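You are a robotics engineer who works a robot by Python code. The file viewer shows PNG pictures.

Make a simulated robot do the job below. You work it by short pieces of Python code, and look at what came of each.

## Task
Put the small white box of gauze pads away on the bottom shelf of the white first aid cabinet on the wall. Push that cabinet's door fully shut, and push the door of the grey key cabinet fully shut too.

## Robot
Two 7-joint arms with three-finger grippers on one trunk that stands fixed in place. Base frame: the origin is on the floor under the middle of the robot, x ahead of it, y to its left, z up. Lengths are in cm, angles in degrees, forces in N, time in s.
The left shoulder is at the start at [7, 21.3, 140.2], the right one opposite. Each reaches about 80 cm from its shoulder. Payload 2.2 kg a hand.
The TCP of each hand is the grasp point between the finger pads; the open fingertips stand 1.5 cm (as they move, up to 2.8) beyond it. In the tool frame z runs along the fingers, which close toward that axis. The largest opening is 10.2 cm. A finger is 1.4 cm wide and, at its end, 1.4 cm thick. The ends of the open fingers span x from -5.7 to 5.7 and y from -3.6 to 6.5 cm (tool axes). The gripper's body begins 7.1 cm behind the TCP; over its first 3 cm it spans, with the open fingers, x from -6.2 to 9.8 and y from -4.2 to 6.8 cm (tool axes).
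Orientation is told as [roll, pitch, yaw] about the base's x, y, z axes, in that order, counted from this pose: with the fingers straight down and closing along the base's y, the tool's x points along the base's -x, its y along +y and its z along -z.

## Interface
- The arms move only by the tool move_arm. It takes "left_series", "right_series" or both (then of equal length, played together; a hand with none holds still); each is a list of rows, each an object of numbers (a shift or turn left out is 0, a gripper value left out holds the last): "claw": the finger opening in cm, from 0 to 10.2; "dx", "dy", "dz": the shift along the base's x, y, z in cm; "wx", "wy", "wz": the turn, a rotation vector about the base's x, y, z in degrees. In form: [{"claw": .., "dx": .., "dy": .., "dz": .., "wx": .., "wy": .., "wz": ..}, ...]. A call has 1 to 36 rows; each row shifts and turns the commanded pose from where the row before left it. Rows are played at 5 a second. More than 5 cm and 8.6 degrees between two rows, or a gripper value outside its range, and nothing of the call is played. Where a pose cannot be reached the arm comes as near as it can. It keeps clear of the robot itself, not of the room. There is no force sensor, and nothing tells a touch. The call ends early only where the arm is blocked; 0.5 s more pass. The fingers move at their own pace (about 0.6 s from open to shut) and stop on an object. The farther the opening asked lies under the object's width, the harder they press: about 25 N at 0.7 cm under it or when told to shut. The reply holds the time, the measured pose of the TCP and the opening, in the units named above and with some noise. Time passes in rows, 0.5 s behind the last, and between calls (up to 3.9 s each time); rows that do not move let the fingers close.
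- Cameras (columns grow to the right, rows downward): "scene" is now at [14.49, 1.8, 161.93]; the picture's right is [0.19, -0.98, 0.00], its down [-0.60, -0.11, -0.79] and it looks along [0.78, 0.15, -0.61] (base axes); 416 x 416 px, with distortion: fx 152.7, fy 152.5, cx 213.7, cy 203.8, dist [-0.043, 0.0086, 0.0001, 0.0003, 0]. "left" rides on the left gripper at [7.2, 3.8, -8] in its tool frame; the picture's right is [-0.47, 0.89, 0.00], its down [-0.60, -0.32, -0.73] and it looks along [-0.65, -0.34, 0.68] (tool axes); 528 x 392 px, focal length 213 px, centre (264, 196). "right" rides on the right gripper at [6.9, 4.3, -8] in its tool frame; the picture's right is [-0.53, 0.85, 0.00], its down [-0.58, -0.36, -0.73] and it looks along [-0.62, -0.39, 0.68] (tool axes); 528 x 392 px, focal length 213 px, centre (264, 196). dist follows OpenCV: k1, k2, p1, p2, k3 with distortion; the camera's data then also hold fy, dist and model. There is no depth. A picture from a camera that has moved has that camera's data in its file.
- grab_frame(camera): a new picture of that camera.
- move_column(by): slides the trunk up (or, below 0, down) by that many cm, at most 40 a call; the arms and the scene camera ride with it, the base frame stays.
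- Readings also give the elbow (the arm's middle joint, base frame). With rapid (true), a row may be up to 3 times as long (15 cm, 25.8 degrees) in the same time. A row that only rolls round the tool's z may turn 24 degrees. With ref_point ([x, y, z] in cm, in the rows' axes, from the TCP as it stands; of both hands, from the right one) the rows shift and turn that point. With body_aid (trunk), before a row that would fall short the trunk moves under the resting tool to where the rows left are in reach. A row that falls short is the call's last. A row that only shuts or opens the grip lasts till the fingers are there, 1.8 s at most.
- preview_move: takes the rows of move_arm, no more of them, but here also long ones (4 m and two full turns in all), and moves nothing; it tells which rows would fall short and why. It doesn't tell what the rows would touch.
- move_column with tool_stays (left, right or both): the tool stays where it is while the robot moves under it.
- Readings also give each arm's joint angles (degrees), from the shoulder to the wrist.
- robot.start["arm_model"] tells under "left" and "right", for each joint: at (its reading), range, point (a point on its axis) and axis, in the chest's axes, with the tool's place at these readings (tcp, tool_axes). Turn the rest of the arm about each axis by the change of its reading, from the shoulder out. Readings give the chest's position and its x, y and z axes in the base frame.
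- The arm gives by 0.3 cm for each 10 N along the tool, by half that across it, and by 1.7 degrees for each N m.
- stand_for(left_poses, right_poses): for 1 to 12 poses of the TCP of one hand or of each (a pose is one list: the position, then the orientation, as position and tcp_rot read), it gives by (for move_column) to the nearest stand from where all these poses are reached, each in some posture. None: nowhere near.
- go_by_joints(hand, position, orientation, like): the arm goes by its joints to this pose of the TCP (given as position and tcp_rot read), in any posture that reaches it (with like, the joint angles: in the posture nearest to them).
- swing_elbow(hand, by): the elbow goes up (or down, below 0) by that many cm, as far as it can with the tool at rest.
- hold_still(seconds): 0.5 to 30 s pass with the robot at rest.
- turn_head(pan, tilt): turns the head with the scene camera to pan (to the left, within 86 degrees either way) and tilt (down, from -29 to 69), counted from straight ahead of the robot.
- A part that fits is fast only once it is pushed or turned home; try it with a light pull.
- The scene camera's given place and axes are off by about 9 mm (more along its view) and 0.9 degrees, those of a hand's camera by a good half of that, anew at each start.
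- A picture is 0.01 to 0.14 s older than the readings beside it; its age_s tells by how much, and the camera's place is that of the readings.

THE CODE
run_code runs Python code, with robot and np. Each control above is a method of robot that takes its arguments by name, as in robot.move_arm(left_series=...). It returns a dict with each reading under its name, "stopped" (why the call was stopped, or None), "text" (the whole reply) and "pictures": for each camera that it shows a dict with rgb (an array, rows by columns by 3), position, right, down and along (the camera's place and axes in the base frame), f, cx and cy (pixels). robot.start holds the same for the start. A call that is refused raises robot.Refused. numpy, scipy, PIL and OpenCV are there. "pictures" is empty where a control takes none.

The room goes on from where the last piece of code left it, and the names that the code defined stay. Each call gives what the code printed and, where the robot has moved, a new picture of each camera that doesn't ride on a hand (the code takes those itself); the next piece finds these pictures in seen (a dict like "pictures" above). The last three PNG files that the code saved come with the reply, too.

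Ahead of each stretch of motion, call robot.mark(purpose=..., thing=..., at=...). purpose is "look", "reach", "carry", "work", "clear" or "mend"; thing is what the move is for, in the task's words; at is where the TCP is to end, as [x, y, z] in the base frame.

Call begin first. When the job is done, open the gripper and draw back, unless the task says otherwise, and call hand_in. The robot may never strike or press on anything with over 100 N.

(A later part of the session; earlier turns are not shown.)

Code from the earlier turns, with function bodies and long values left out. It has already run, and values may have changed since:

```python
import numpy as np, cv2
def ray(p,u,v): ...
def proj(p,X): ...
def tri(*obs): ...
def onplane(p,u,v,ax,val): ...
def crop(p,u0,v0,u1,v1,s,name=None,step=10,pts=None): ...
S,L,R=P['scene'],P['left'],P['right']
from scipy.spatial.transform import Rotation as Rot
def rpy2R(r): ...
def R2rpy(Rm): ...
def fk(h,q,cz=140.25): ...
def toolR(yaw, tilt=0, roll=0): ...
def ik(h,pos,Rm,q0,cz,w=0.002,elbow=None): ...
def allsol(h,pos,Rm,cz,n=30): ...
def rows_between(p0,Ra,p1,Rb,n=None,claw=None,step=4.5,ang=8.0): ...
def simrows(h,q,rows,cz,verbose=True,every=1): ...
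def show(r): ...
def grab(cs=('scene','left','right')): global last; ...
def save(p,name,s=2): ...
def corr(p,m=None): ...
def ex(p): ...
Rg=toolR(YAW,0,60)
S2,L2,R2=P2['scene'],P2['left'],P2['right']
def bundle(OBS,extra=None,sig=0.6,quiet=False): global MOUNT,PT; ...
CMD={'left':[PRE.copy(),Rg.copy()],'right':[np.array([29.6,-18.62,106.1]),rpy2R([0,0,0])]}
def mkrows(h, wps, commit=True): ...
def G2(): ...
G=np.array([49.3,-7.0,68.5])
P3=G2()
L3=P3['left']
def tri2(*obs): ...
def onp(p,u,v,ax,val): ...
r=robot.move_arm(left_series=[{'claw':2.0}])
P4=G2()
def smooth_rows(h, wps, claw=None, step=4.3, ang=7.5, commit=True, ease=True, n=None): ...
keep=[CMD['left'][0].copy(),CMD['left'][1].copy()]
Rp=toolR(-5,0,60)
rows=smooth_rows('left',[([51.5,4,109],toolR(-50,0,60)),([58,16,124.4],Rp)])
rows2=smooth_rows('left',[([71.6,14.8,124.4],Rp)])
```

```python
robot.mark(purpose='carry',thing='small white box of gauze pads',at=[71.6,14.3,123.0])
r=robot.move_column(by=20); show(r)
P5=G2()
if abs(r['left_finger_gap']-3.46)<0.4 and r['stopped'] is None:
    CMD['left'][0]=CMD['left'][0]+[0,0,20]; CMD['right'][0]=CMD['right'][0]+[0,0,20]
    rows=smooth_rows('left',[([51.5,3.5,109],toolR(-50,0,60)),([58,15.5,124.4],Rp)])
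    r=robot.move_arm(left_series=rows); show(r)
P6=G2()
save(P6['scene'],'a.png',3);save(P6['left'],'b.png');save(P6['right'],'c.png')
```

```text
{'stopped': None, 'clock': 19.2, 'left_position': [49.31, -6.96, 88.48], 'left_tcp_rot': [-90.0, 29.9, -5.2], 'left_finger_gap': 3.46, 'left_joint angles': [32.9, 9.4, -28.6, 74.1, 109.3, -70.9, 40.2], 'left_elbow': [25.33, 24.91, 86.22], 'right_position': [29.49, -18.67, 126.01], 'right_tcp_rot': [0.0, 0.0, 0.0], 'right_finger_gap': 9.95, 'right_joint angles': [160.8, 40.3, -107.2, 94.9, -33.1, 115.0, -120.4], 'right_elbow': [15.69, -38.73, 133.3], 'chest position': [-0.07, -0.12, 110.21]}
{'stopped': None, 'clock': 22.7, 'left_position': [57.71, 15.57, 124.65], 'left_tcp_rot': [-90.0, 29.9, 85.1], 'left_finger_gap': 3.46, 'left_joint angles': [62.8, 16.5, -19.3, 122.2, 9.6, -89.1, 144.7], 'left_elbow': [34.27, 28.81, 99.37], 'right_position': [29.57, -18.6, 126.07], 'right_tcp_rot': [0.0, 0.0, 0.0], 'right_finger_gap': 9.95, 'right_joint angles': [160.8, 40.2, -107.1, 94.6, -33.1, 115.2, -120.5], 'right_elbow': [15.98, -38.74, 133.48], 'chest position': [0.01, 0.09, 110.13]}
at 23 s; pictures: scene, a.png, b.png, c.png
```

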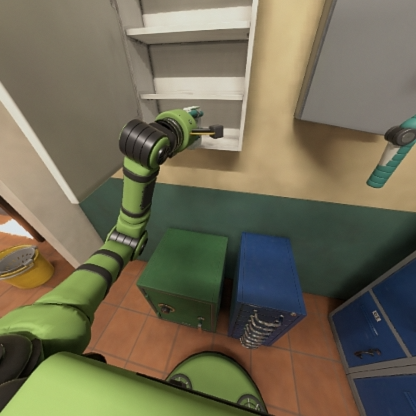

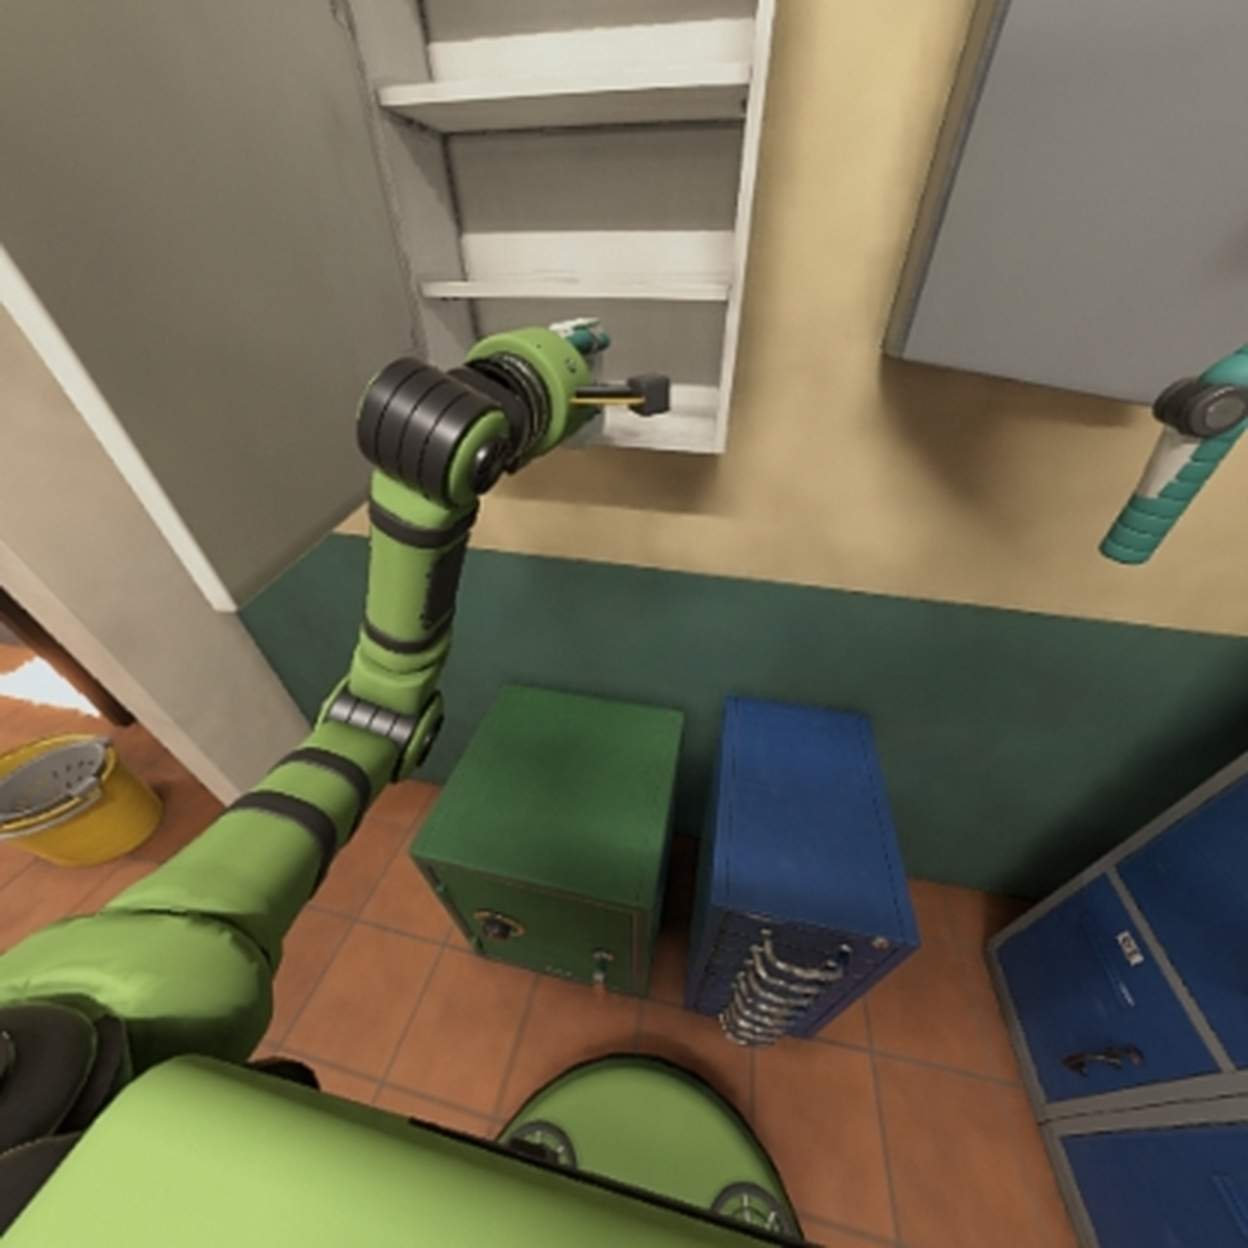

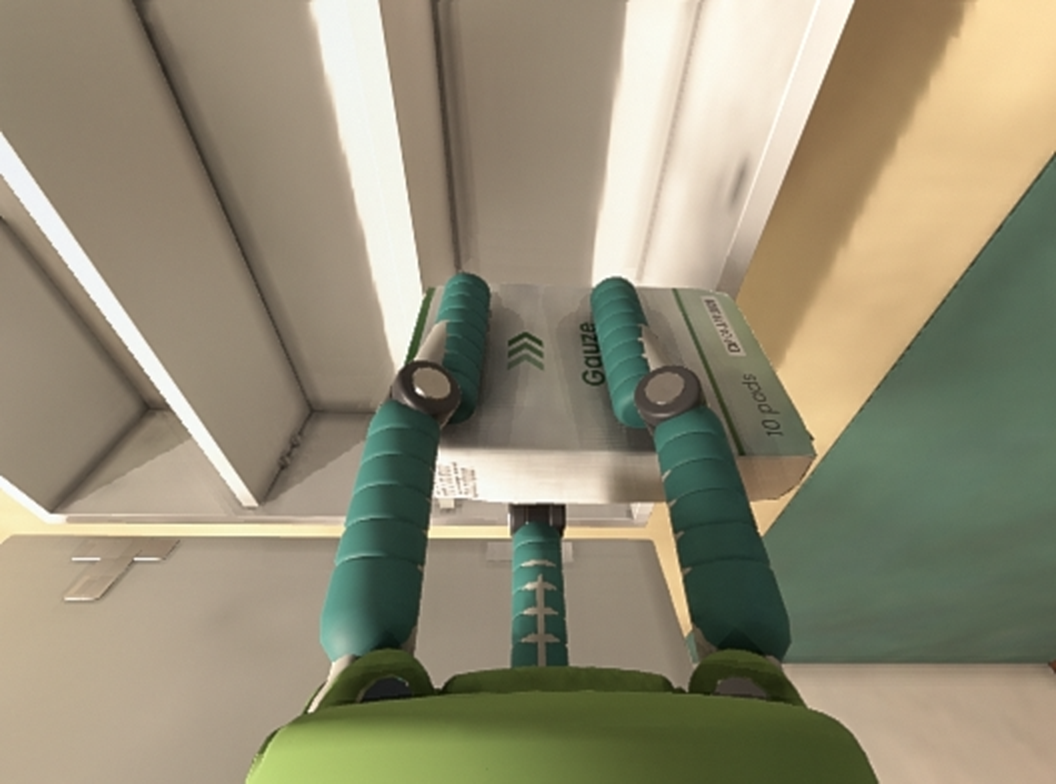

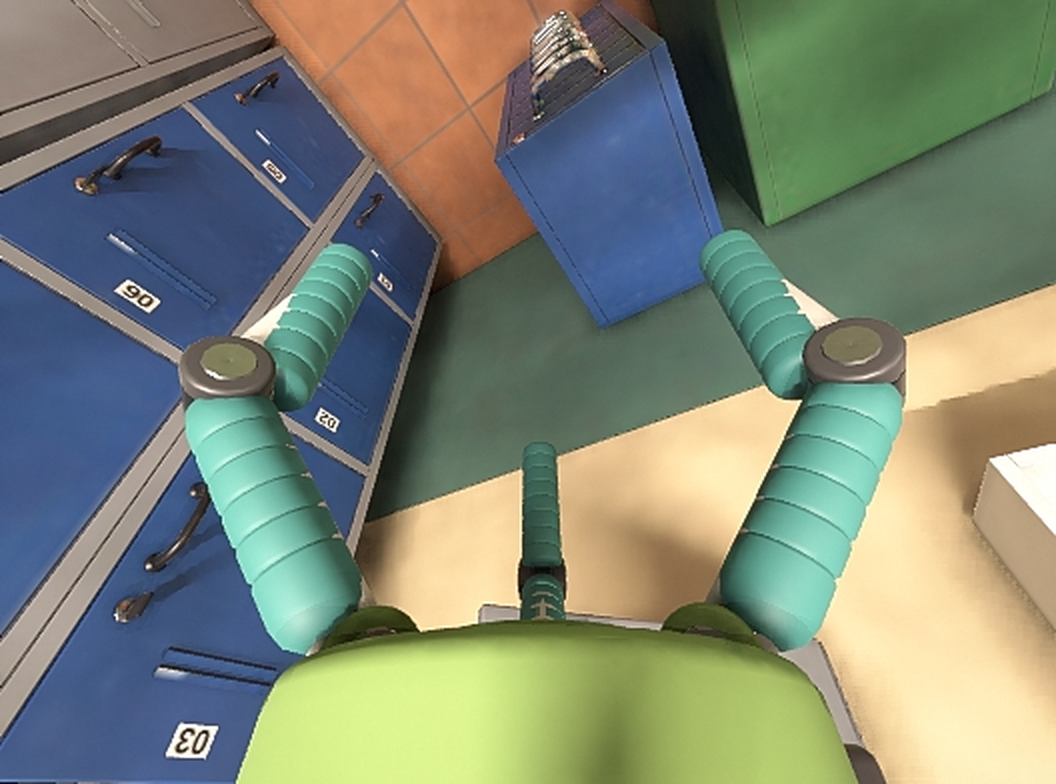

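```python
L6=P6['left'];S6=P6['scene'];R6=P6['right']
print('spot1',tri2((L6,369.5,91),(S,210.7,209),(L,277,119.5),(R,462,116)), (proj(corr(L6),PT['spot1'])[0]-.5).round(1))
for u,v in [(409,10),(385,72),(362,137)]: print('floor front top edge',onp(L6,u,v,0,66.6))
for u,v in [(425,5),(400,66),(372,135)]: print('floor front bottom edge',onp(L6,u,v,0,66.6))
for u,v in [(190,2),(201,75),(211,140)]: print('shelf front bottom edge',onp(L6,u,v,0,67.5))
for u,v in [(349,3),(333,70),(320,130)]: print('floor back edge',onp(L6,u,v,2,116.2))
for u,v in [(217,3),(224,70),(229,130)]: print('shelf back edge',onp(L6,u,v,2,129.95))
crop(L6,150,0,450,160,4,'a.png')
crop(L6,0,190,380,340,3,'b.png',step=20)
```

```text
spot1 (array([ 67.54,  12.89, 116.36]), [[1.7, -1.5], [-0.2, -0.0], [-0.2, -0.2], [0.6, 0.2]]) [372.8  89. ]
floor front top edge [ 66.6    7.96 116.15]
floor front top edge [ 66.6   11.42 116.24]
floor front top edge [ 66.6   16.61 116.18]
floor front bottom edge [ 66.6    7.7  115.26]
floor front bottom edge [ 66.6   11.01 115.3 ]
floor front bottom edge [ 66.6   16.39 115.34]
shelf front bottom edge [ 67.5    8.   130.05]
shelf front bottom edge [ 67.5   12.21 130.05]
shelf front bottom edge [ 67.5   17.72 130.02]
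floor back edge [ 79.1    7.65 116.2 ]
floor back edge [ 79.58  13.97 116.2 ]
floor back edge [ 79.54  21.99 116.2 ]
shelf back edge [ 78.14   8.05 129.95]
shelf back edge [ 79.11  14.26 129.95]
shelf back edge [ 79.11  22.15 129.95]
at 23 s; pictures: a.png, b.png
```

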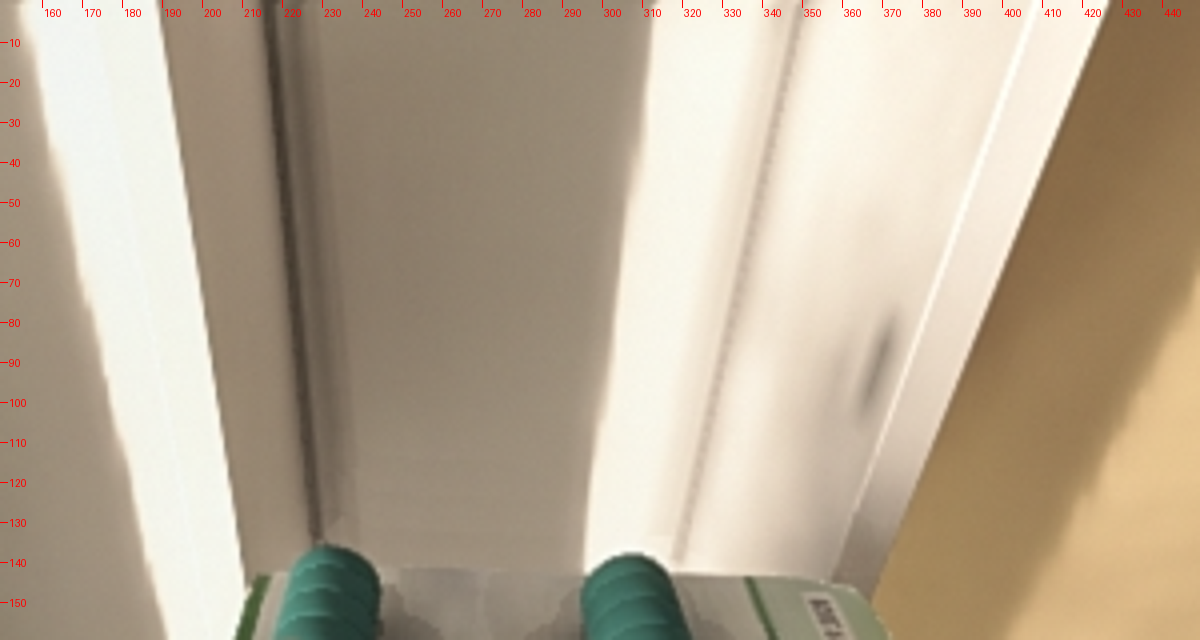

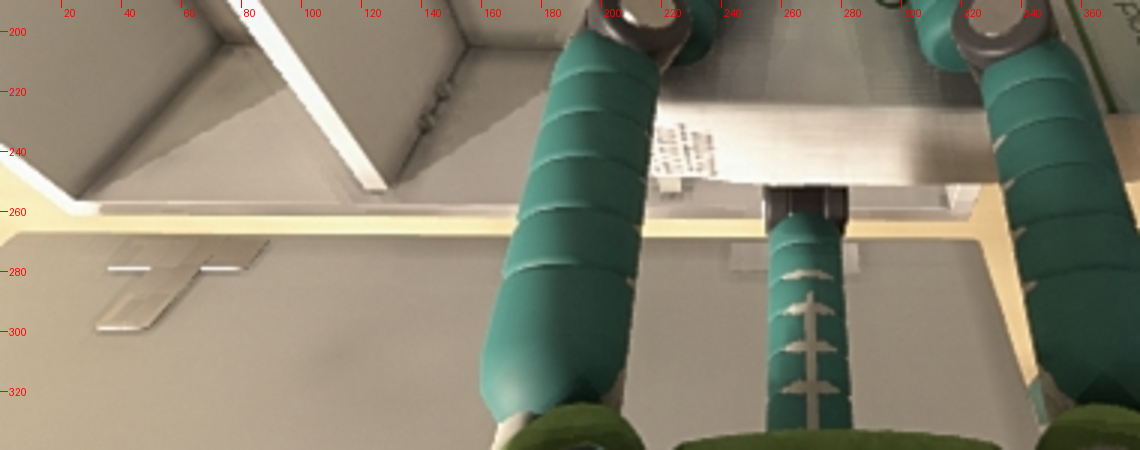

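```python
robot.mark(purpose='carry',thing='small white box of gauze pads',at=[71.9,14.3,122.95])
seq=[(2.2,0),(4.2,0),(4.2,0),(2.7,-.3),(0.9,-.75),(0,-.45),(0,-.2)]
rows=[{'dx':a,'dy':-a*np.tan(np.radians(5)),'dz':b} for a,b in seq]
r=robot.move_arm(left_series=rows); show(r)
P7=G2()
crop(P7['scene'],130,80,270,180,7,'a.png');save(P7['left'],'b.png')
```

```text
{'stopped': None, 'clock': 24.5, 'left_position': [72.07, 14.27, 122.92], 'left_tcp_rot': [-90.0, 29.9, 85.1], 'left_finger_gap': 3.46, 'left_joint angles': [67.8, 10.7, -22.7, 87.7, 6.0, -61.3, 142.1], 'left_elbow': [35.85, 25.85, 101.53], 'right_position': [29.59, -18.61, 126.06], 'right_tcp_rot': [0.0, 0.0, 0.0], 'right_finger_gap': 9.95, 'right_joint angles': [160.8, 40.3, -107.1, 94.8, -33.1, 115.1, -120.5], 'right_elbow': [15.62, -38.62, 133.51], 'chest position': [-0.05, -0.05, 110.35]}
at 24 s; pictures: scene, a.png, b.png
```

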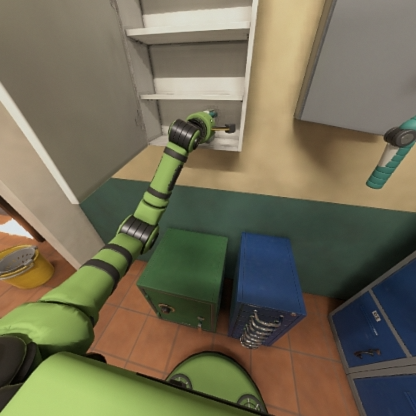

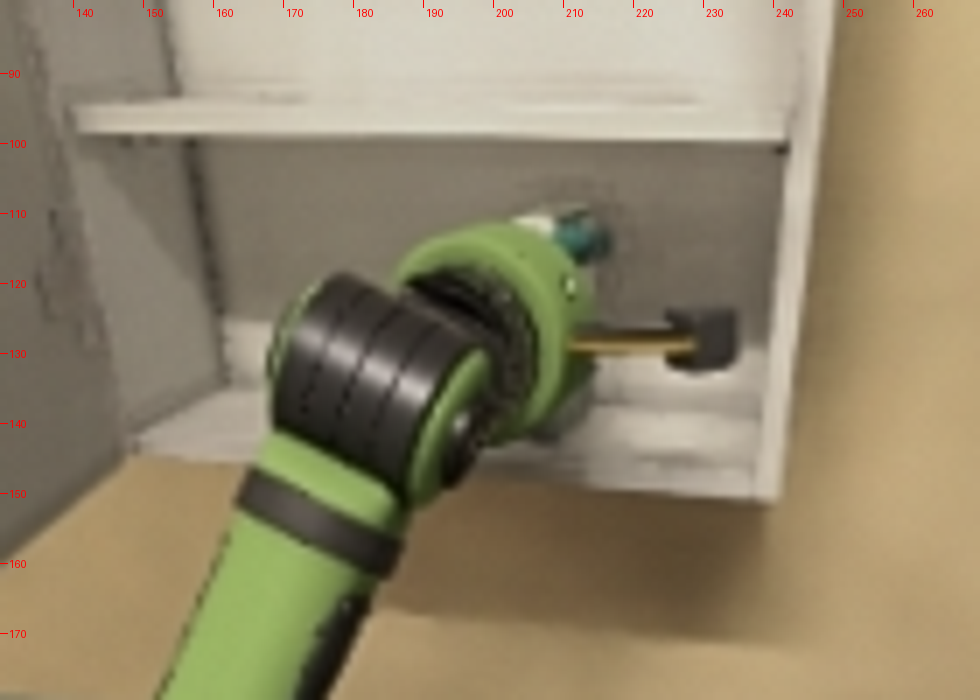

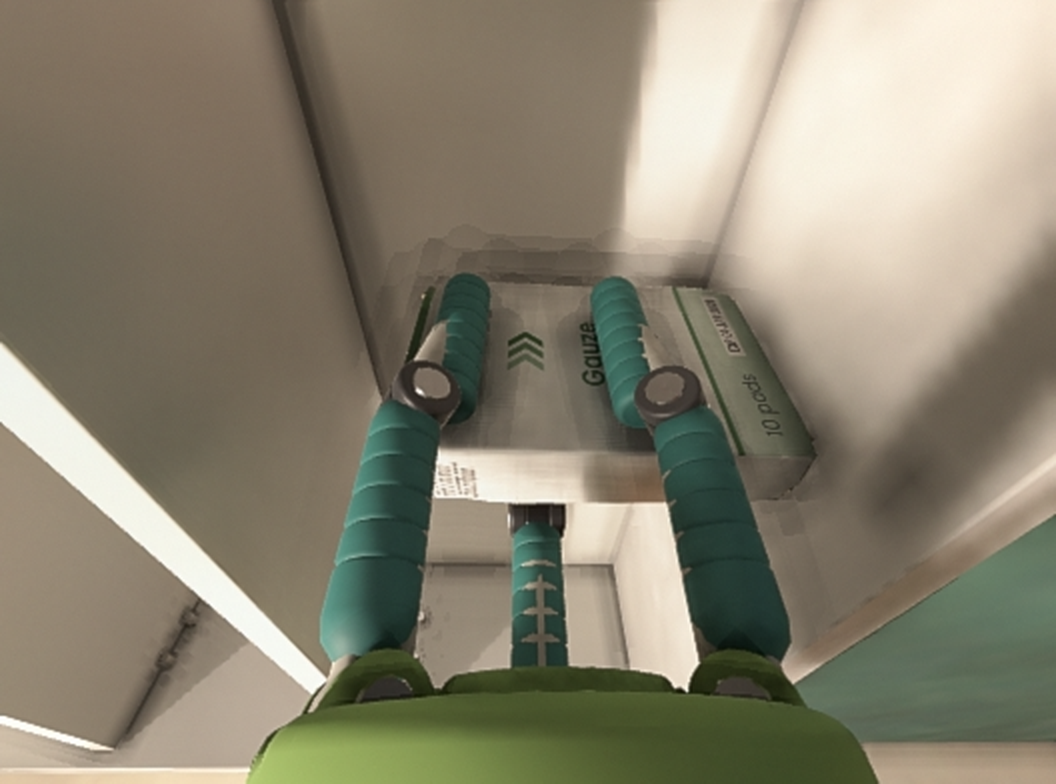

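```python
L7=P7['left']
crop(L7,320,100,528,370,4,'a.png')
crop(L6,320,100,440,270,6,'b.png');crop(L7,320,100,440,270,6,'c.png')
def line_y(obs):
    # line parallel to y: solve x,z
    A=[];b=[]
    for p,u,v in obs:
        o,d=ray(corr(p),u+.5,v+.5); n=np.array([d[2],-d[0]]);n/=np.linalg.norm(n);A.append(n);b.append(n@o[[0,2]])
    s=np.linalg.lstsq(np.array(A),np.array(b),rcond=None)[0]; return s.round(2),(np.array(A)@s-b).round(2)
print('floor back',line_y([(L6,349,3),(L6,333,70),(L6,320,138),(L7,401,3),(L7,378,73),(L7,353,140)]))
print('floor front',line_y([(L6,409,10),(L6,385,72),(L6,362,137),(L7,526,239),(L7,450,292),(L7,402,327)]))
print('spot',tri2((L6,369,92),(L7,448,243)))
```

```text
floor back (array([ 76.95, 116.87]), array([-0.01,  0.12, -0.13, -0.  , -0.05,  0.07]))
floor front (array([ 66.61, 116.18]), array([-0.04,  0.04, -0.01, -0.01,  0.01, -0.  ]))
spot (array([ 67.96,  13.17, 116.23]), [[0.6, -0.4], [-1.5, 0.3]])
at 24 s; pictures: a.png, b.png, c.png
```

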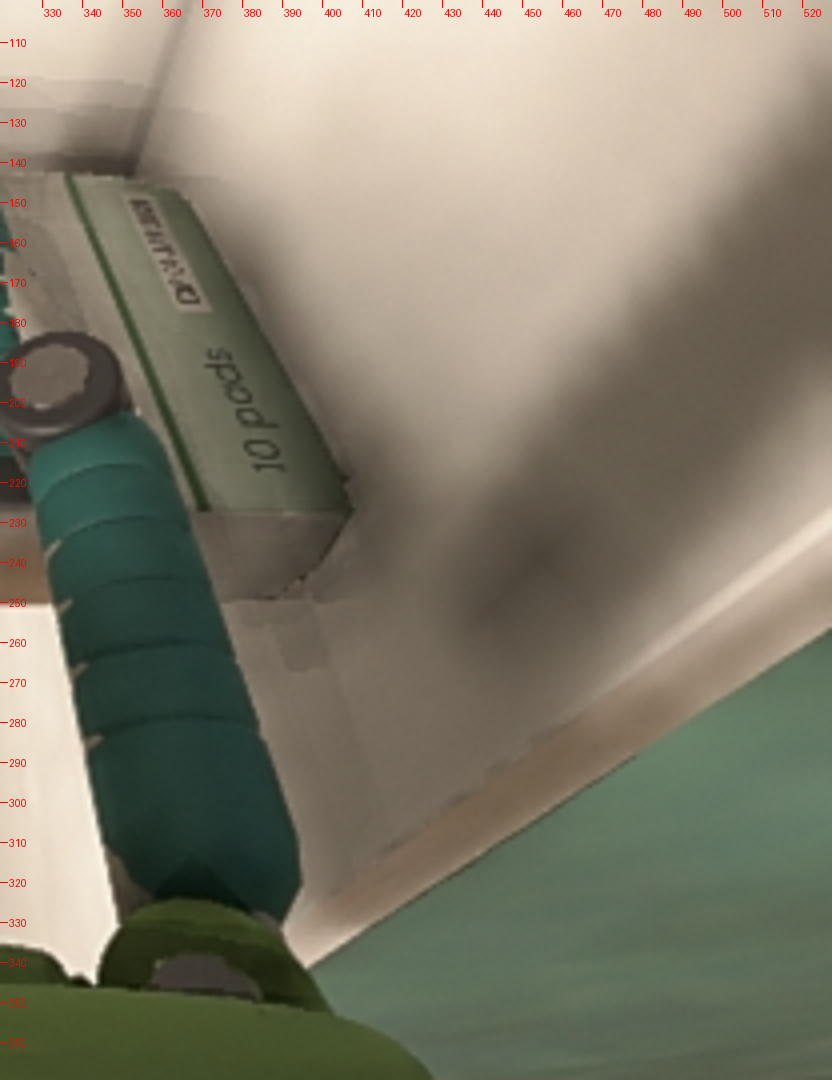

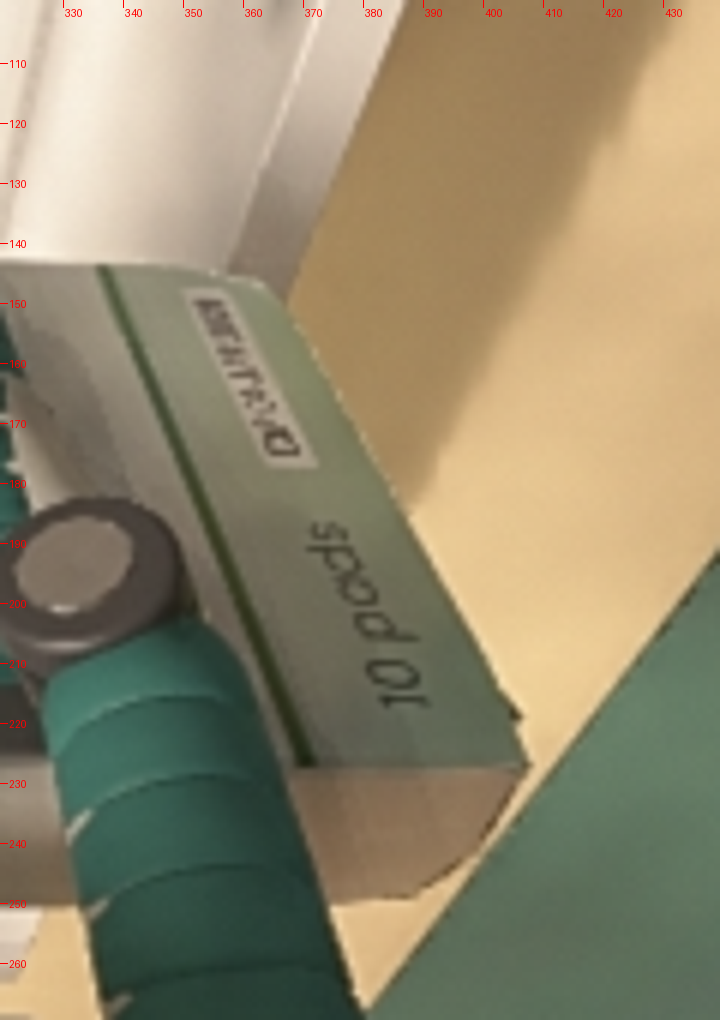

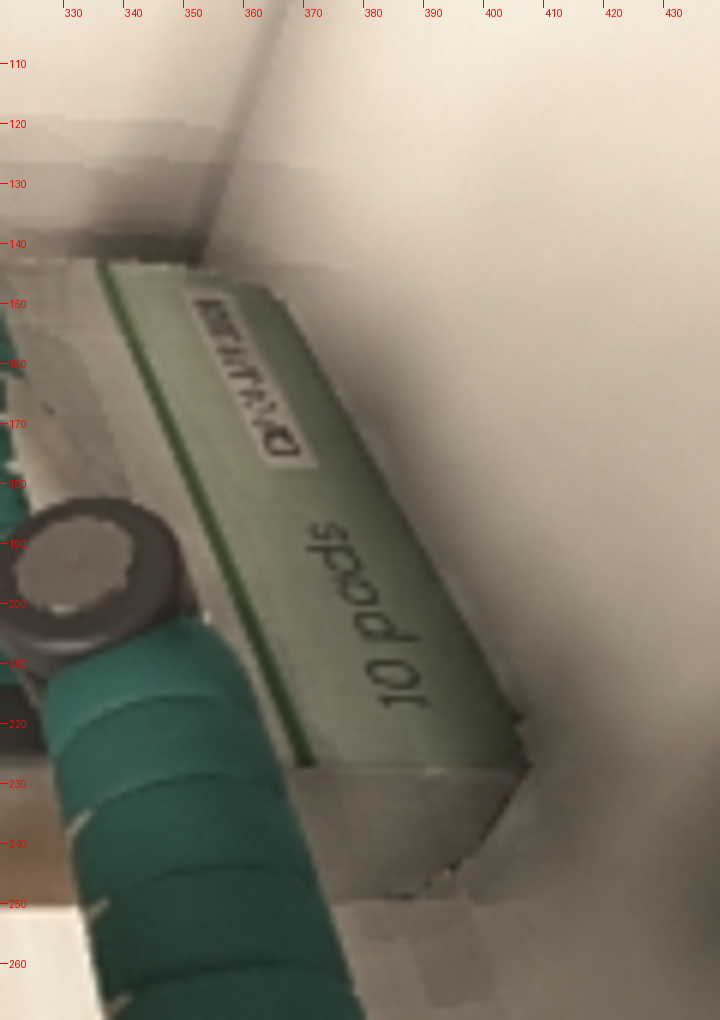

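```python
robot.mark(purpose='clear',thing='small white box of gauze pads',at=[60,15.3,122.9])
t5=np.tan(np.radians(5))
rows=[{'dz':-0.12},{'claw':5.0},{'claw':7.6}]+[{'dx':-a,'dy':a*t5,'claw':7.6} for a in (1.5,3.2,4.0,3.3)]
r=robot.move_arm(left_series=rows); show(r)
P8=G2()
crop(P8['scene'],130,80,270,180,7,'a.png');save(P8['left'],'b.png')
```

```text
{'stopped': None, 'clock': 26.8, 'left_position': [60.04, 15.41, 122.62], 'left_tcp_rot': [-89.9, 30.0, 85.2], 'left_finger_gap': 7.45, 'left_joint angles': [59.3, 16.2, -20.1, 119.2, 7.4, -83.0, 144.7], 'left_elbow': [33.82, 28.97, 97.46], 'right_position': [29.59, -18.6, 126.05], 'right_tcp_rot': [0.0, 0.0, 0.0], 'right_finger_gap': 9.95, 'right_joint angles': [160.8, 40.3, -107.1, 94.8, -33.1, 115.1, -120.5], 'right_elbow': [15.62, -38.62, 133.51], 'chest position': [-0.05, -0.05, 110.34]}
at 27 s; pictures: scene, a.png, b.png
```

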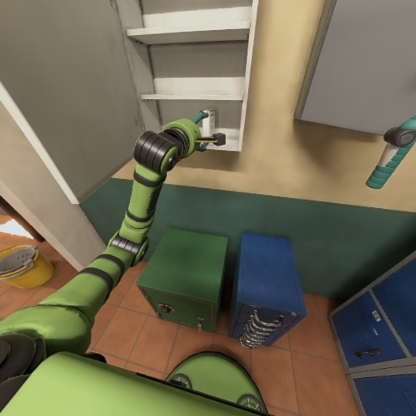

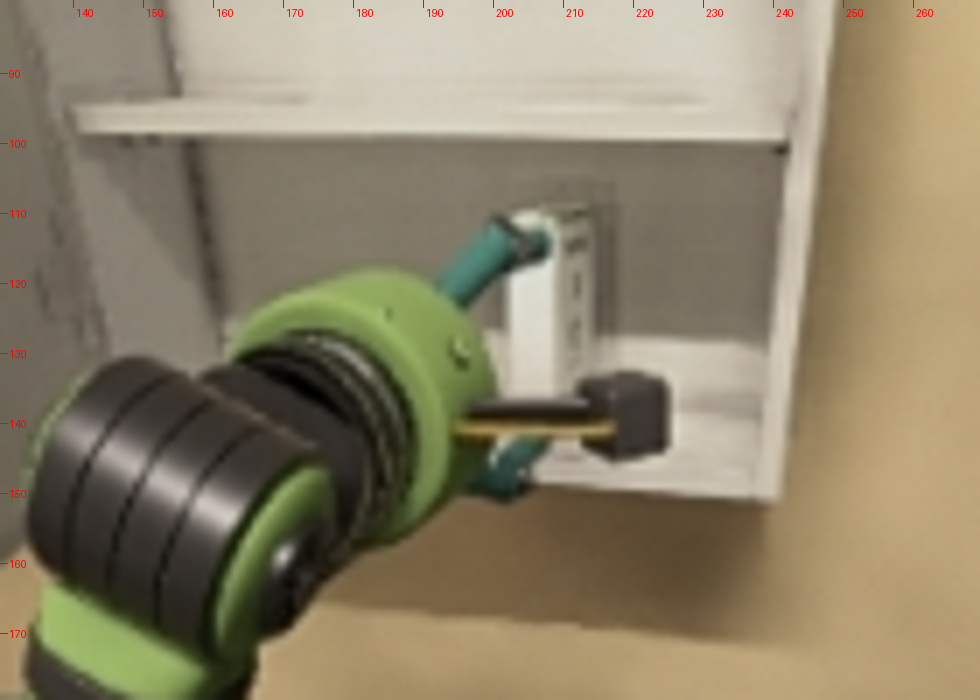

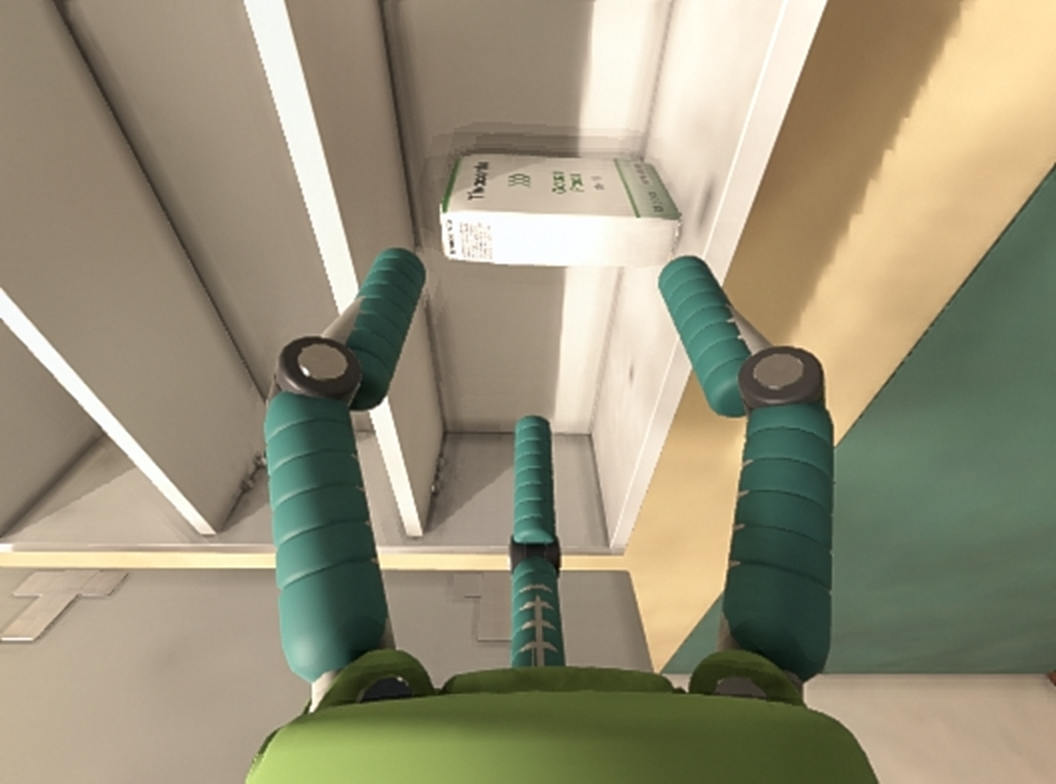

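```python
L8=P8['left'];S8=P8['scene']
print('box near edge',onp(L8,340,110,2,116.2),onp(L8,337,128,2,116.2),'far',onp(L8,326,82,2,116.2))
print('door hinge-side inner bottom',onp(L8,315,285.5,2,115.2),onp(L6,326,269.5,2,115.2),tri2((L8,315,285.5),(L6,326,269.5),(L,394.5,40)))
print('cab corner',onp(L8,311,276.5,2,115.2))
print('door bottom edge',onp(L8,329,335,2,115.2),'free corner',onp(S8,78.5,203,2,115.2),onp(S8,72.5,203,2,115.2))
H=np.array([65.3,37.8])
def door_dist(X,a,Hh=H,W=36.5,z0=115.0,z1=161,th=(-1.4,0.2)):
    d=np.array([-np.sin(np.radians(a)),-np.cos(np.radians(a))]); n=np.array([-np.cos(np.radians(a)),np.sin(np.radians(a))])
    u=(X[:,:2]-Hh)@d; w=(X[:,:2]-Hh)@n
    return np.sqrt(np.maximum(0,np.maximum(-u,u-W))**2+np.maximum(0,np.maximum(th[0]-w,w-th[1]))**2+np.maximum(0,np.maximum(z0-X[:,2],X[:,2]-z1))**2)
def box_dist(X,lo,hi): return np.linalg.norm(np.maximum(0,np.maximum(np.array(lo)-X,X-np.array(hi))),axis=1)
def spheres(h,q,cz,gap=0):
    p,Rm,pts=fk(h,q,cz); out=[]
    for s in np.linspace(0,1,7): out.append((pts[1]*(1-s)+pts[3]*s,5.5,'upper')); out.append((pts[3]*(1-s)+pts[5]*s,5-s*.7,'fore'))
    for z in (-17,-13,-10): out.append((p+Rm@[0,0,z],5.0 if z>-14 else 4,'body'))
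    out.append((p+Rm@[7.2,3.8,-8.5],2.3,'cam'))
    for a in (90,210,330):
        c=np.array([np.cos(np.radians(a)),np.sin(np.radians(a)),0])
        out.append((p+Rm@(c*(gap/2+.7)+[0,0,2]),.8,'tip')); out.append((p+Rm@(c*(gap/2+1.4)+[0,0,-2.5]),1.0,'knuckle'))
    return np.array([o[0] for o in out]),np.array([o[1] for o in out]),[o[2] for o in out]
def simcheck(h,q,rows,cz,distf,gap0=7.5):
    p,Rm,_=fk(h,q,cz); gap=gap0
    for i,row in enumerate(rows):
        q=simrows(h,q,[row],cz,verbose=False); gap=max(row.get('claw',gap),gap-3)
        X,rad,nm=spheres(h,q,cz,gap); d=distf(X,i)-rad; k=d.argmin(); pp,_,pts=fk(h,q,cz)
        nt=[j for j in range(len(nm)) if nm[j] not in('tip',)]; k2=nt[int(d[nt].argmin())]
        print(i,pp.round(1),q.round(0),'elb',pts[3].round(0),nm[k],d[k].round(1),nm[k2],d[k2].round(1))
    return q
CMD['left']=[np.array(r['left_position']),rpy2R(r['left_tcp_rot'])]
WP=[([52,21,109.5],toolR(-15,-5,60)),([43,34,106],toolR(-33,-10,60)),([38.5,41,113],toolR(-46,-10,60)),([38,40.5,124],toolR(-50,-10,60))]
rows=smooth_rows('left',WP,claw=0,commit=False)
print(len(rows),robot.preview_move(left_series=rows)['text'])
q4=simcheck('left',np.array(r['left_joint angles']),rows,110.3,lambda X,i:np.minimum(door_dist(X,79),box_dist(X,[66.5,2,115],[80,38,161])))
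```

```text
box near edge [ 70.01  14.42 116.2 ] [ 69.57  15.88 116.2 ] far [ 76.16  13.72 116.2 ]
door hinge-side inner bottom [ 64.62  36.36 115.2 ] [ 64.9   36.96 115.2 ] (array([ 64.6 ,  36.22, 115.36]), [[-0.9, -0.3], [0.6, -0.7], [0.3, -1.0]])
cab corner [ 66.55  37.58 115.2 ]
door bottom edge [ 58.23  34.55 115.2 ] free corner [ 29.96  30.46 115.2 ] [ 29.72  31.62 115.2 ]
14 every row is in reach
0 [ 59.3  15.5 120.6] [ 55.  18. -20. 123.   7. -81. 145.] elb [32. 29. 96.] tip 4.2 fore 4.9
1 [ 57.5  16.4 116.8] [ 45.  21. -17. 130.   8. -76. 146.] elb [29. 31. 92.] fore 5.1 fore 5.1
2 [ 55.5  17.8 113.3] [ 34.  26. -13. 135.  11. -68. 145.] elb [25. 34. 89.] fore 4.8 fore 4.8
3 [ 53.2  19.8 110.4] [ 21.  31.  -6. 139.  17. -57. 145.] elb [19. 37. 87.] fore 3.8 fore 3.8
4 [ 50.5  22.6 108.5] [  7.  39.   4. 141.  27. -44. 142.] elb [13. 40. 87.] body 4.1 body 4.1
5 [ 48.1  25.9 107.3] [-10.  48.  17. 139.  42. -26. 138.] elb [ 6. 44. 91.] body 4.2 body 4.2
6 [ 45.9  29.4 106.4] [-26.  52.  31. 135.  87. -15.  99.] elb [ 2. 46. 94.] body 5.2 body 5.2
7 [ 43.6  33.  106. ] [-20.  39.  40. 128. 113. -38.  73.] elb [ 1. 42. 89.] knuckle 7.3 knuckle 7.3
8 [ 41.4  36.5 106.9] [-18.  39.  48. 120. 124. -52.  67.] elb [ 2. 42. 89.] tip 6.5 knuckle 7.6
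9 [ 39.6  39.4 109.6] [-16.  43.  53. 113. 132. -62.  67.] elb [ 3. 44. 90.] tip 5.6 cam 8.2
10 [ 38.5  40.9 113.3] [-14.  49.  57. 108. 137. -67.  70.] elb [ 4. 46. 93.] tip 5.4 cam 8.7
11 [ 38.2  40.8 117.6] [-12.  56.  58. 106. 140. -67.  75.] elb [ 5. 47. 95.] tip 5.1 knuckle 8.5
12 [ 38.1  40.6 121.8] [-10.  62.  59. 104. 142. -66.  79.] elb [ 6. 49. 98.] tip 4.9 knuckle 8.3
13 [ 38.1  40.4 124. ] [ -9.  65.  59. 103. 143. -65.  81.] elb [  7.  50. 100.] tip 4.7 knuckle 8.1
at 27 s; pictures: scene
```

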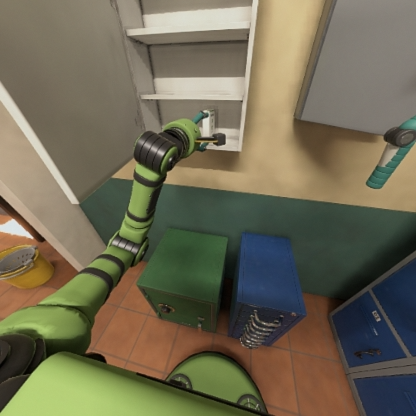

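```python
WP=[([58,17,109],toolR(-14,-3,60)),([51,31,104.5],toolR(-36,-8,60)),([42,41.5,111],toolR(-50,-10,60)),([39,40.5,124],toolR(-50,-10,60))]
rows=smooth_rows('left',WP,claw=0,commit=False)
print(len(rows),robot.preview_move(left_series=rows)['text'])
q4=simcheck('left',np.array(r['left_joint angles']),rows,110.3,lambda X,i:np.minimum(door_dist(X,79),box_dist(X,[66.5,2,115],[80,38,161])))
def door_pose(a,rho,yaw,tilt,z,Hh=H,off=0.0,tip=2.7):
    d=np.array([-np.sin(np.radians(a)),-np.cos(np.radians(a))]); n=np.array([-np.cos(np.radians(a)),np.sin(np.radians(a))])
    Rm=toolR(yaw,tilt,60); c=np.r_[Hh+rho*d+off*n,z]
    return c-Rm[:,2]*tip,Rm
keep=CMD['left']; CMD['left']=[np.array(WP[-1][0],float),WP[-1][1]]
AS=np.linspace(79,0,9)
push=[door_pose(a,25,-50*a/79,-10*a/79,124.5,off=0.6*a/79) for a in AS]
rows2=smooth_rows('left',push,claw=0,commit=False,step=3.3); CMD['left']=keep
print(robot.preview_move(left_series=rows+rows2)['text'])
q5=simrows('left',q4,rows2,110.3)
```

```text
15 every row is in reach
0 [ 60.   15.3 120.4] [ 55.  17. -20. 121.   7. -80. 145.] elb [32. 29. 96.] tip 3.4 fore 5.2
1 [ 59.7  15.5 116.2] [ 46.  20. -19. 125.   6. -73. 146.] elb [30. 30. 92.] tip 3.8 fore 6.2
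2 [ 59.  16. 112.] [ 36.  23. -18. 127.   8. -64. 146.] elb [26. 32. 89.] tip 5.3 fore 6.9
3 [ 57.6  17.4 108.2] [ 26.  30. -14. 129.  15. -50. 145.] elb [21. 36. 88.] fore 6.7 fore 6.7
4 [ 55.9  20.9 106.4] [ 16.  42.  -8. 128.  28. -34. 143.] elb [16. 41. 89.] fore 6.3 fore 6.3
5 [ 54.3  24.7 105.3] [  7.  59.  -4. 124.  41. -14. 143.] elb [12. 47. 95.] body 6.2 body 6.2
6 [ 52.4  28.5 104.6] [ -9.  77.   1. 119.  45.  10. 149.] elb [  9.  51. 103.] body 6.7 body 6.7
7 [ 50.2  32.1 104.6] [-39.  80.  28. 113.  26.  25. 172.] elb [  6.  51. 106.] body 7.7 body 7.7
8 [ 48.2  35.1 104.9] [-66.  81.  51. 108.  28.  39. 172.] elb [  5.  51. 108.] tip 8.3 knuckle 8.6
9 [ 46.5  37.4 105.2] [-66.  80.  50. 102.  28.  49. 172.] elb [  5.  51. 107.] tip 8.0 knuckle 9.4
10 [ 44.9  39.  106.3] [-66.  79.  50.  99.  28.  57. 172.] elb [  4.  51. 107.] tip 7.3 knuckle 9.8
11 [ 43.7  38.6 109. ] [-66.  75.  54. 104.  28.  55. 172.] elb [  3.  51. 107.] tip 4.9 knuckle 7.9
12 [ 43.2  37.8 112.3] [-66.  73.  59. 109.  29.  51. 172.] elb [  2.  51. 106.] tip 2.0 knuckle 5.4
13 [ 43.   36.7 115.9] [-66.  73.  64. 113.  32.  45. 172.] elb [  2.  51. 106.] tip 0.3 knuckle 3.3
14 [ 43.   36.1 117.7] [-66.  73.  67. 115.  33.  42. 172.] elb [  2.  51. 107.] tip -0.2 cam 2.0
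every row is in reach
0 [ 43.  35. 118.] [-65.  73.  66. 118.  35.  40. 169.] elbow [  2.  51. 107.] wrist [ 30.  48. 108.] 0.0
1 [ 43.  31. 118.] [-63.  74.  63. 123.  40.  35. 162.] elbow [  2.  51. 106.] wrist [ 30.  45. 108.] 0.0
2 [ 43.  28. 118.] [-55.  74.  56. 130.  52.  25. 147.] elbow [  3.  51. 106.] wrist [ 29.  41. 108.] 0.0
3 [ 44.  25. 118.] [-46.  77.  46. 136.  85.  19. 110.] elbow [  5.  51. 106.] wrist [ 29.  37. 108.] 0.0
4 [ 46.  23. 118.] [-49.  86.  46. 141. 116.  29.  78.] elbow [  8.  51. 109.] wrist [ 29.  33. 109.] 0.0
5 [ 47.  20. 118.] [-50.  97.  45. 142. 131.  43.  64.] elbow [ 13.  51. 113.] wrist [ 30.  29. 109.] 0.0
6 [ 49.  17. 118.] [-52. 110.  46. 142. 140.  57.  58.] elbow [ 18.  49. 116.] wrist [ 31.  25. 109.] 0.0
7 [ 51.  15. 118.] [-55. 121.  49. 140. 148.  67.  55.] elbow [ 22.  46. 119.] wrist [ 33.  22. 110.] 0.0
8 [ 54.  13. 118.] [-57. 130.  52. 135. 155.  75.  53.] elbow [ 26.  43. 120.] wrist [ 34.  18. 110.] 0.0
9 [ 56.  11. 118.] [-59. 138.  55. 129. 162.  79.  51.] elbow [ 28.  40. 121.] wrist [ 37.  15. 110.] 0.0
10 [ 59.  10. 118.] [-66. 142.  62. 122. 164.  80.  46.] elbow [ 31.  38. 119.] wrist [ 39.  13. 110.] 0.47
11 [ 62.   9. 118.] [-66. 147.  60. 114. 164.  80.  49.] elbow [ 32.  36. 120.] wrist [ 42.  12. 110.] 2.17
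12 [ 65.   9. 118.] [-66. 147.  59. 109. 164.  76.  49.] elbow [ 32.  36. 120.] wrist [ 44.  12. 110.] 4.5
13 [ 67.   8. 118.] [-66. 147.  59. 107. 164.  75.  49.] elbow [ 32.  36. 120.] wrist [ 45.  13. 110.] 5.74
at 27 s; pictures: scene
```

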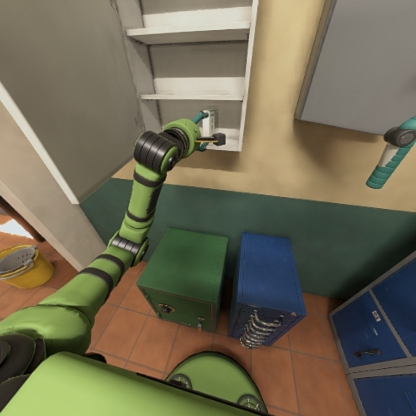

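```python
def tryp(WP,rho=26,y0=-55,show_push=True):
    rows=smooth_rows('left',WP,claw=0,commit=False)
    print(len(rows),robot.preview_move(left_series=rows)['text'])
    q4=simcheck('left',np.array(r['left_joint angles']),rows,110.3,lambda X,i:np.minimum(door_dist(X,79),box_dist(X,[66.5,2,115],[80,38,161])))
    keep=CMD['left']; CMD['left']=[np.array(WP[-1][0],float),WP[-1][1]]
    push=[door_pose(a,rho,y0*a/79-5*(1-a/79),0,124,off=0.6*a/79) for a in AS]
    rows2=smooth_rows('left',push,claw=0,commit=False,step=3.3); CMD['left']=keep
    print(robot.preview_move(left_series=rows+rows2)['text'])
    if show_push: simrows('left',q4,rows2,110.3)
WP=[([56.5,13,109],toolR(-28,0,60)),([49,26,105],toolR(-52,0,60)),([41,40,110.5],toolR(-55,0,60)),([38.5,40,124],toolR(-55,0,60))]
tryp(WP)
```

```text
16 every row is in reach
0 [ 59.9  14.5 120.6] [ 55.  17. -20. 121.   9. -80. 145.] elb [33. 29. 96.] tip 3.5 fore 5.2
1 [ 59.2  13.5 116.5] [ 47.  19. -19. 125.  13. -73. 144.] elb [30. 30. 93.] tip 4.2 fore 5.8
2 [ 58.1  13.  112.3] [ 38.  23. -17. 127.  20. -63. 141.] elb [26. 32. 90.] tip 6.0 fore 6.1
3 [ 56.7  12.9 109.2] [ 31.  29. -15. 128.  30. -53. 137.] elb [23. 35. 89.] fore 5.8 fore 5.8
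4 [ 55.1  14.2 107.5] [ 26.  39. -13. 127.  47. -42. 130.] elb [20. 40. 90.] fore 4.4 fore 4.4
5 [ 53.2  17.5 106.2] [ 19.  50.  -8. 124.  75. -32. 110.] elb [16. 44. 93.] fore 4.5 fore 4.5
6 [ 51.4  21.3 105.4] [ 11.  49.   5. 119. 100. -41.  86.] elb [14. 44. 92.] body 4.7 body 4.7
7 [ 49.4  25.2 105. ] [  7.  47.  15. 115. 112. -52.  75.] elb [12. 44. 91.] body 5.0 body 5.0
8 [ 47.4  28.9 105.2] [  3.  47.  24. 112. 118. -60.  71.] elb [11. 44. 91.] body 5.4 body 5.4
9 [ 45.5  32.7 106.1] [  1.  48.  31. 107. 123. -67.  69.] elb [10. 45. 91.] knuckle 6.7 knuckle 6.7
10 [ 43.7  36.4 107.3] [ -0.  50.  38. 103. 127. -74.  68.] elb [ 9. 45. 92.] tip 6.3 knuckle 6.9
11 [ 41.7  39.5 109.5] [ -1.  53.  43.  99. 131. -80.  69.] elb [ 9. 46. 94.] tip 5.5 knuckle 8.1
12 [ 40.   39.9 113.3] [ -1.  56.  48. 100. 133. -80.  75.] elb [ 9. 47. 95.] tip 4.0 knuckle 7.6
13 [ 39.2  39.9 117.5] [  1.  61.  49.  99. 135. -80.  80.] elb [ 9. 49. 98.] tip 4.0 knuckle 7.8
14 [ 38.7  39.9 121.8] [  4.  67.  49.  97. 137. -78.  83.] elb [ 10.  50. 101.] tip 4.1 knuckle 7.9
15 [ 38.6  39.9 124. ] [  5.  71.  48.  96. 139. -78.  84.] elb [ 10.  50. 103.] tip 4.1 knuckle 7.9
every row is in reach
0 [ 38.  38. 124.] [  5.  70.  49. 100. 138. -75.  87.] elbow [ 10.  50. 102.] wrist [ 26.  56. 124.] 0.0
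1 [ 38.  35. 124.] [  4.  69.  49. 107. 136. -70.  91.] elbow [  9.  50. 101.] wrist [ 26.  53. 124.] 0.0
2 [ 39.  32. 124.] [  1.  68.  50. 116. 130. -62.  98.] elbow [  9.  50. 101.] wrist [ 25.  48. 124.] 0.0
3 [ 40.  29. 124.] [ -1.  70.  50. 124. 121. -53. 107.] elbow [  9.  50. 102.] wrist [ 25.  44. 124.] 0.0
4 [ 41.  26. 124.] [ -4.  74.  49. 130. 111. -44. 118.] elbow [  9.  51. 104.] wrist [ 25.  40. 124.] 0.0
5 [ 43.  23. 124.] [ -6.  81.  46. 135.  96. -35. 135.] elbow [  9.  51. 108.] wrist [ 26.  36. 124.] 0.0
6 [ 45.  21. 124.] [ -9.  91.  43. 137.  73. -29. 161.] elbow [  9.  51. 112.] wrist [ 27.  33. 124.] 0.0
7 [ 47.  19. 124.] [-66.  98. 100. 136.  60. -36. 172.] elbow [ 13.  51. 114.] wrist [ 28.  30. 125.] 0.94
8 [ 49.  17. 124.] [-66. 105. 101. 131.  59. -41. 172.] elbow [ 17.  50. 115.] wrist [ 31.  28. 126.] 3.08
9 [ 52.  15. 124.] [-66. 113. 100. 125.  57. -46. 172.] elbow [ 20.  48. 117.] wrist [ 33.  26. 127.] 4.85
10 [ 55.  14. 124.] [-66. 120. 100. 119.  55. -50. 172.] elbow [ 23.  46. 118.] wrist [ 36.  24. 129.] 6.24
11 [ 58.  13. 124.] [-66. 127.  99. 112.  52. -54. 172.] elbow [ 25.  44. 119.] wrist [ 39.  21. 130.] 7.29
12 [ 61.  12. 124.] [-66. 134.  99. 103.  49. -57. 172.] elbow [ 28.  41. 120.] wrist [ 42.  19. 131.] 8.03
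13 [ 63.  12. 124.] [-66. 137.  98.  99.  48. -58. 172.] elbow [ 29.  40. 120.] wrist [ 43.  18. 131.] 8.3
at 27 s; pictures: scene
```

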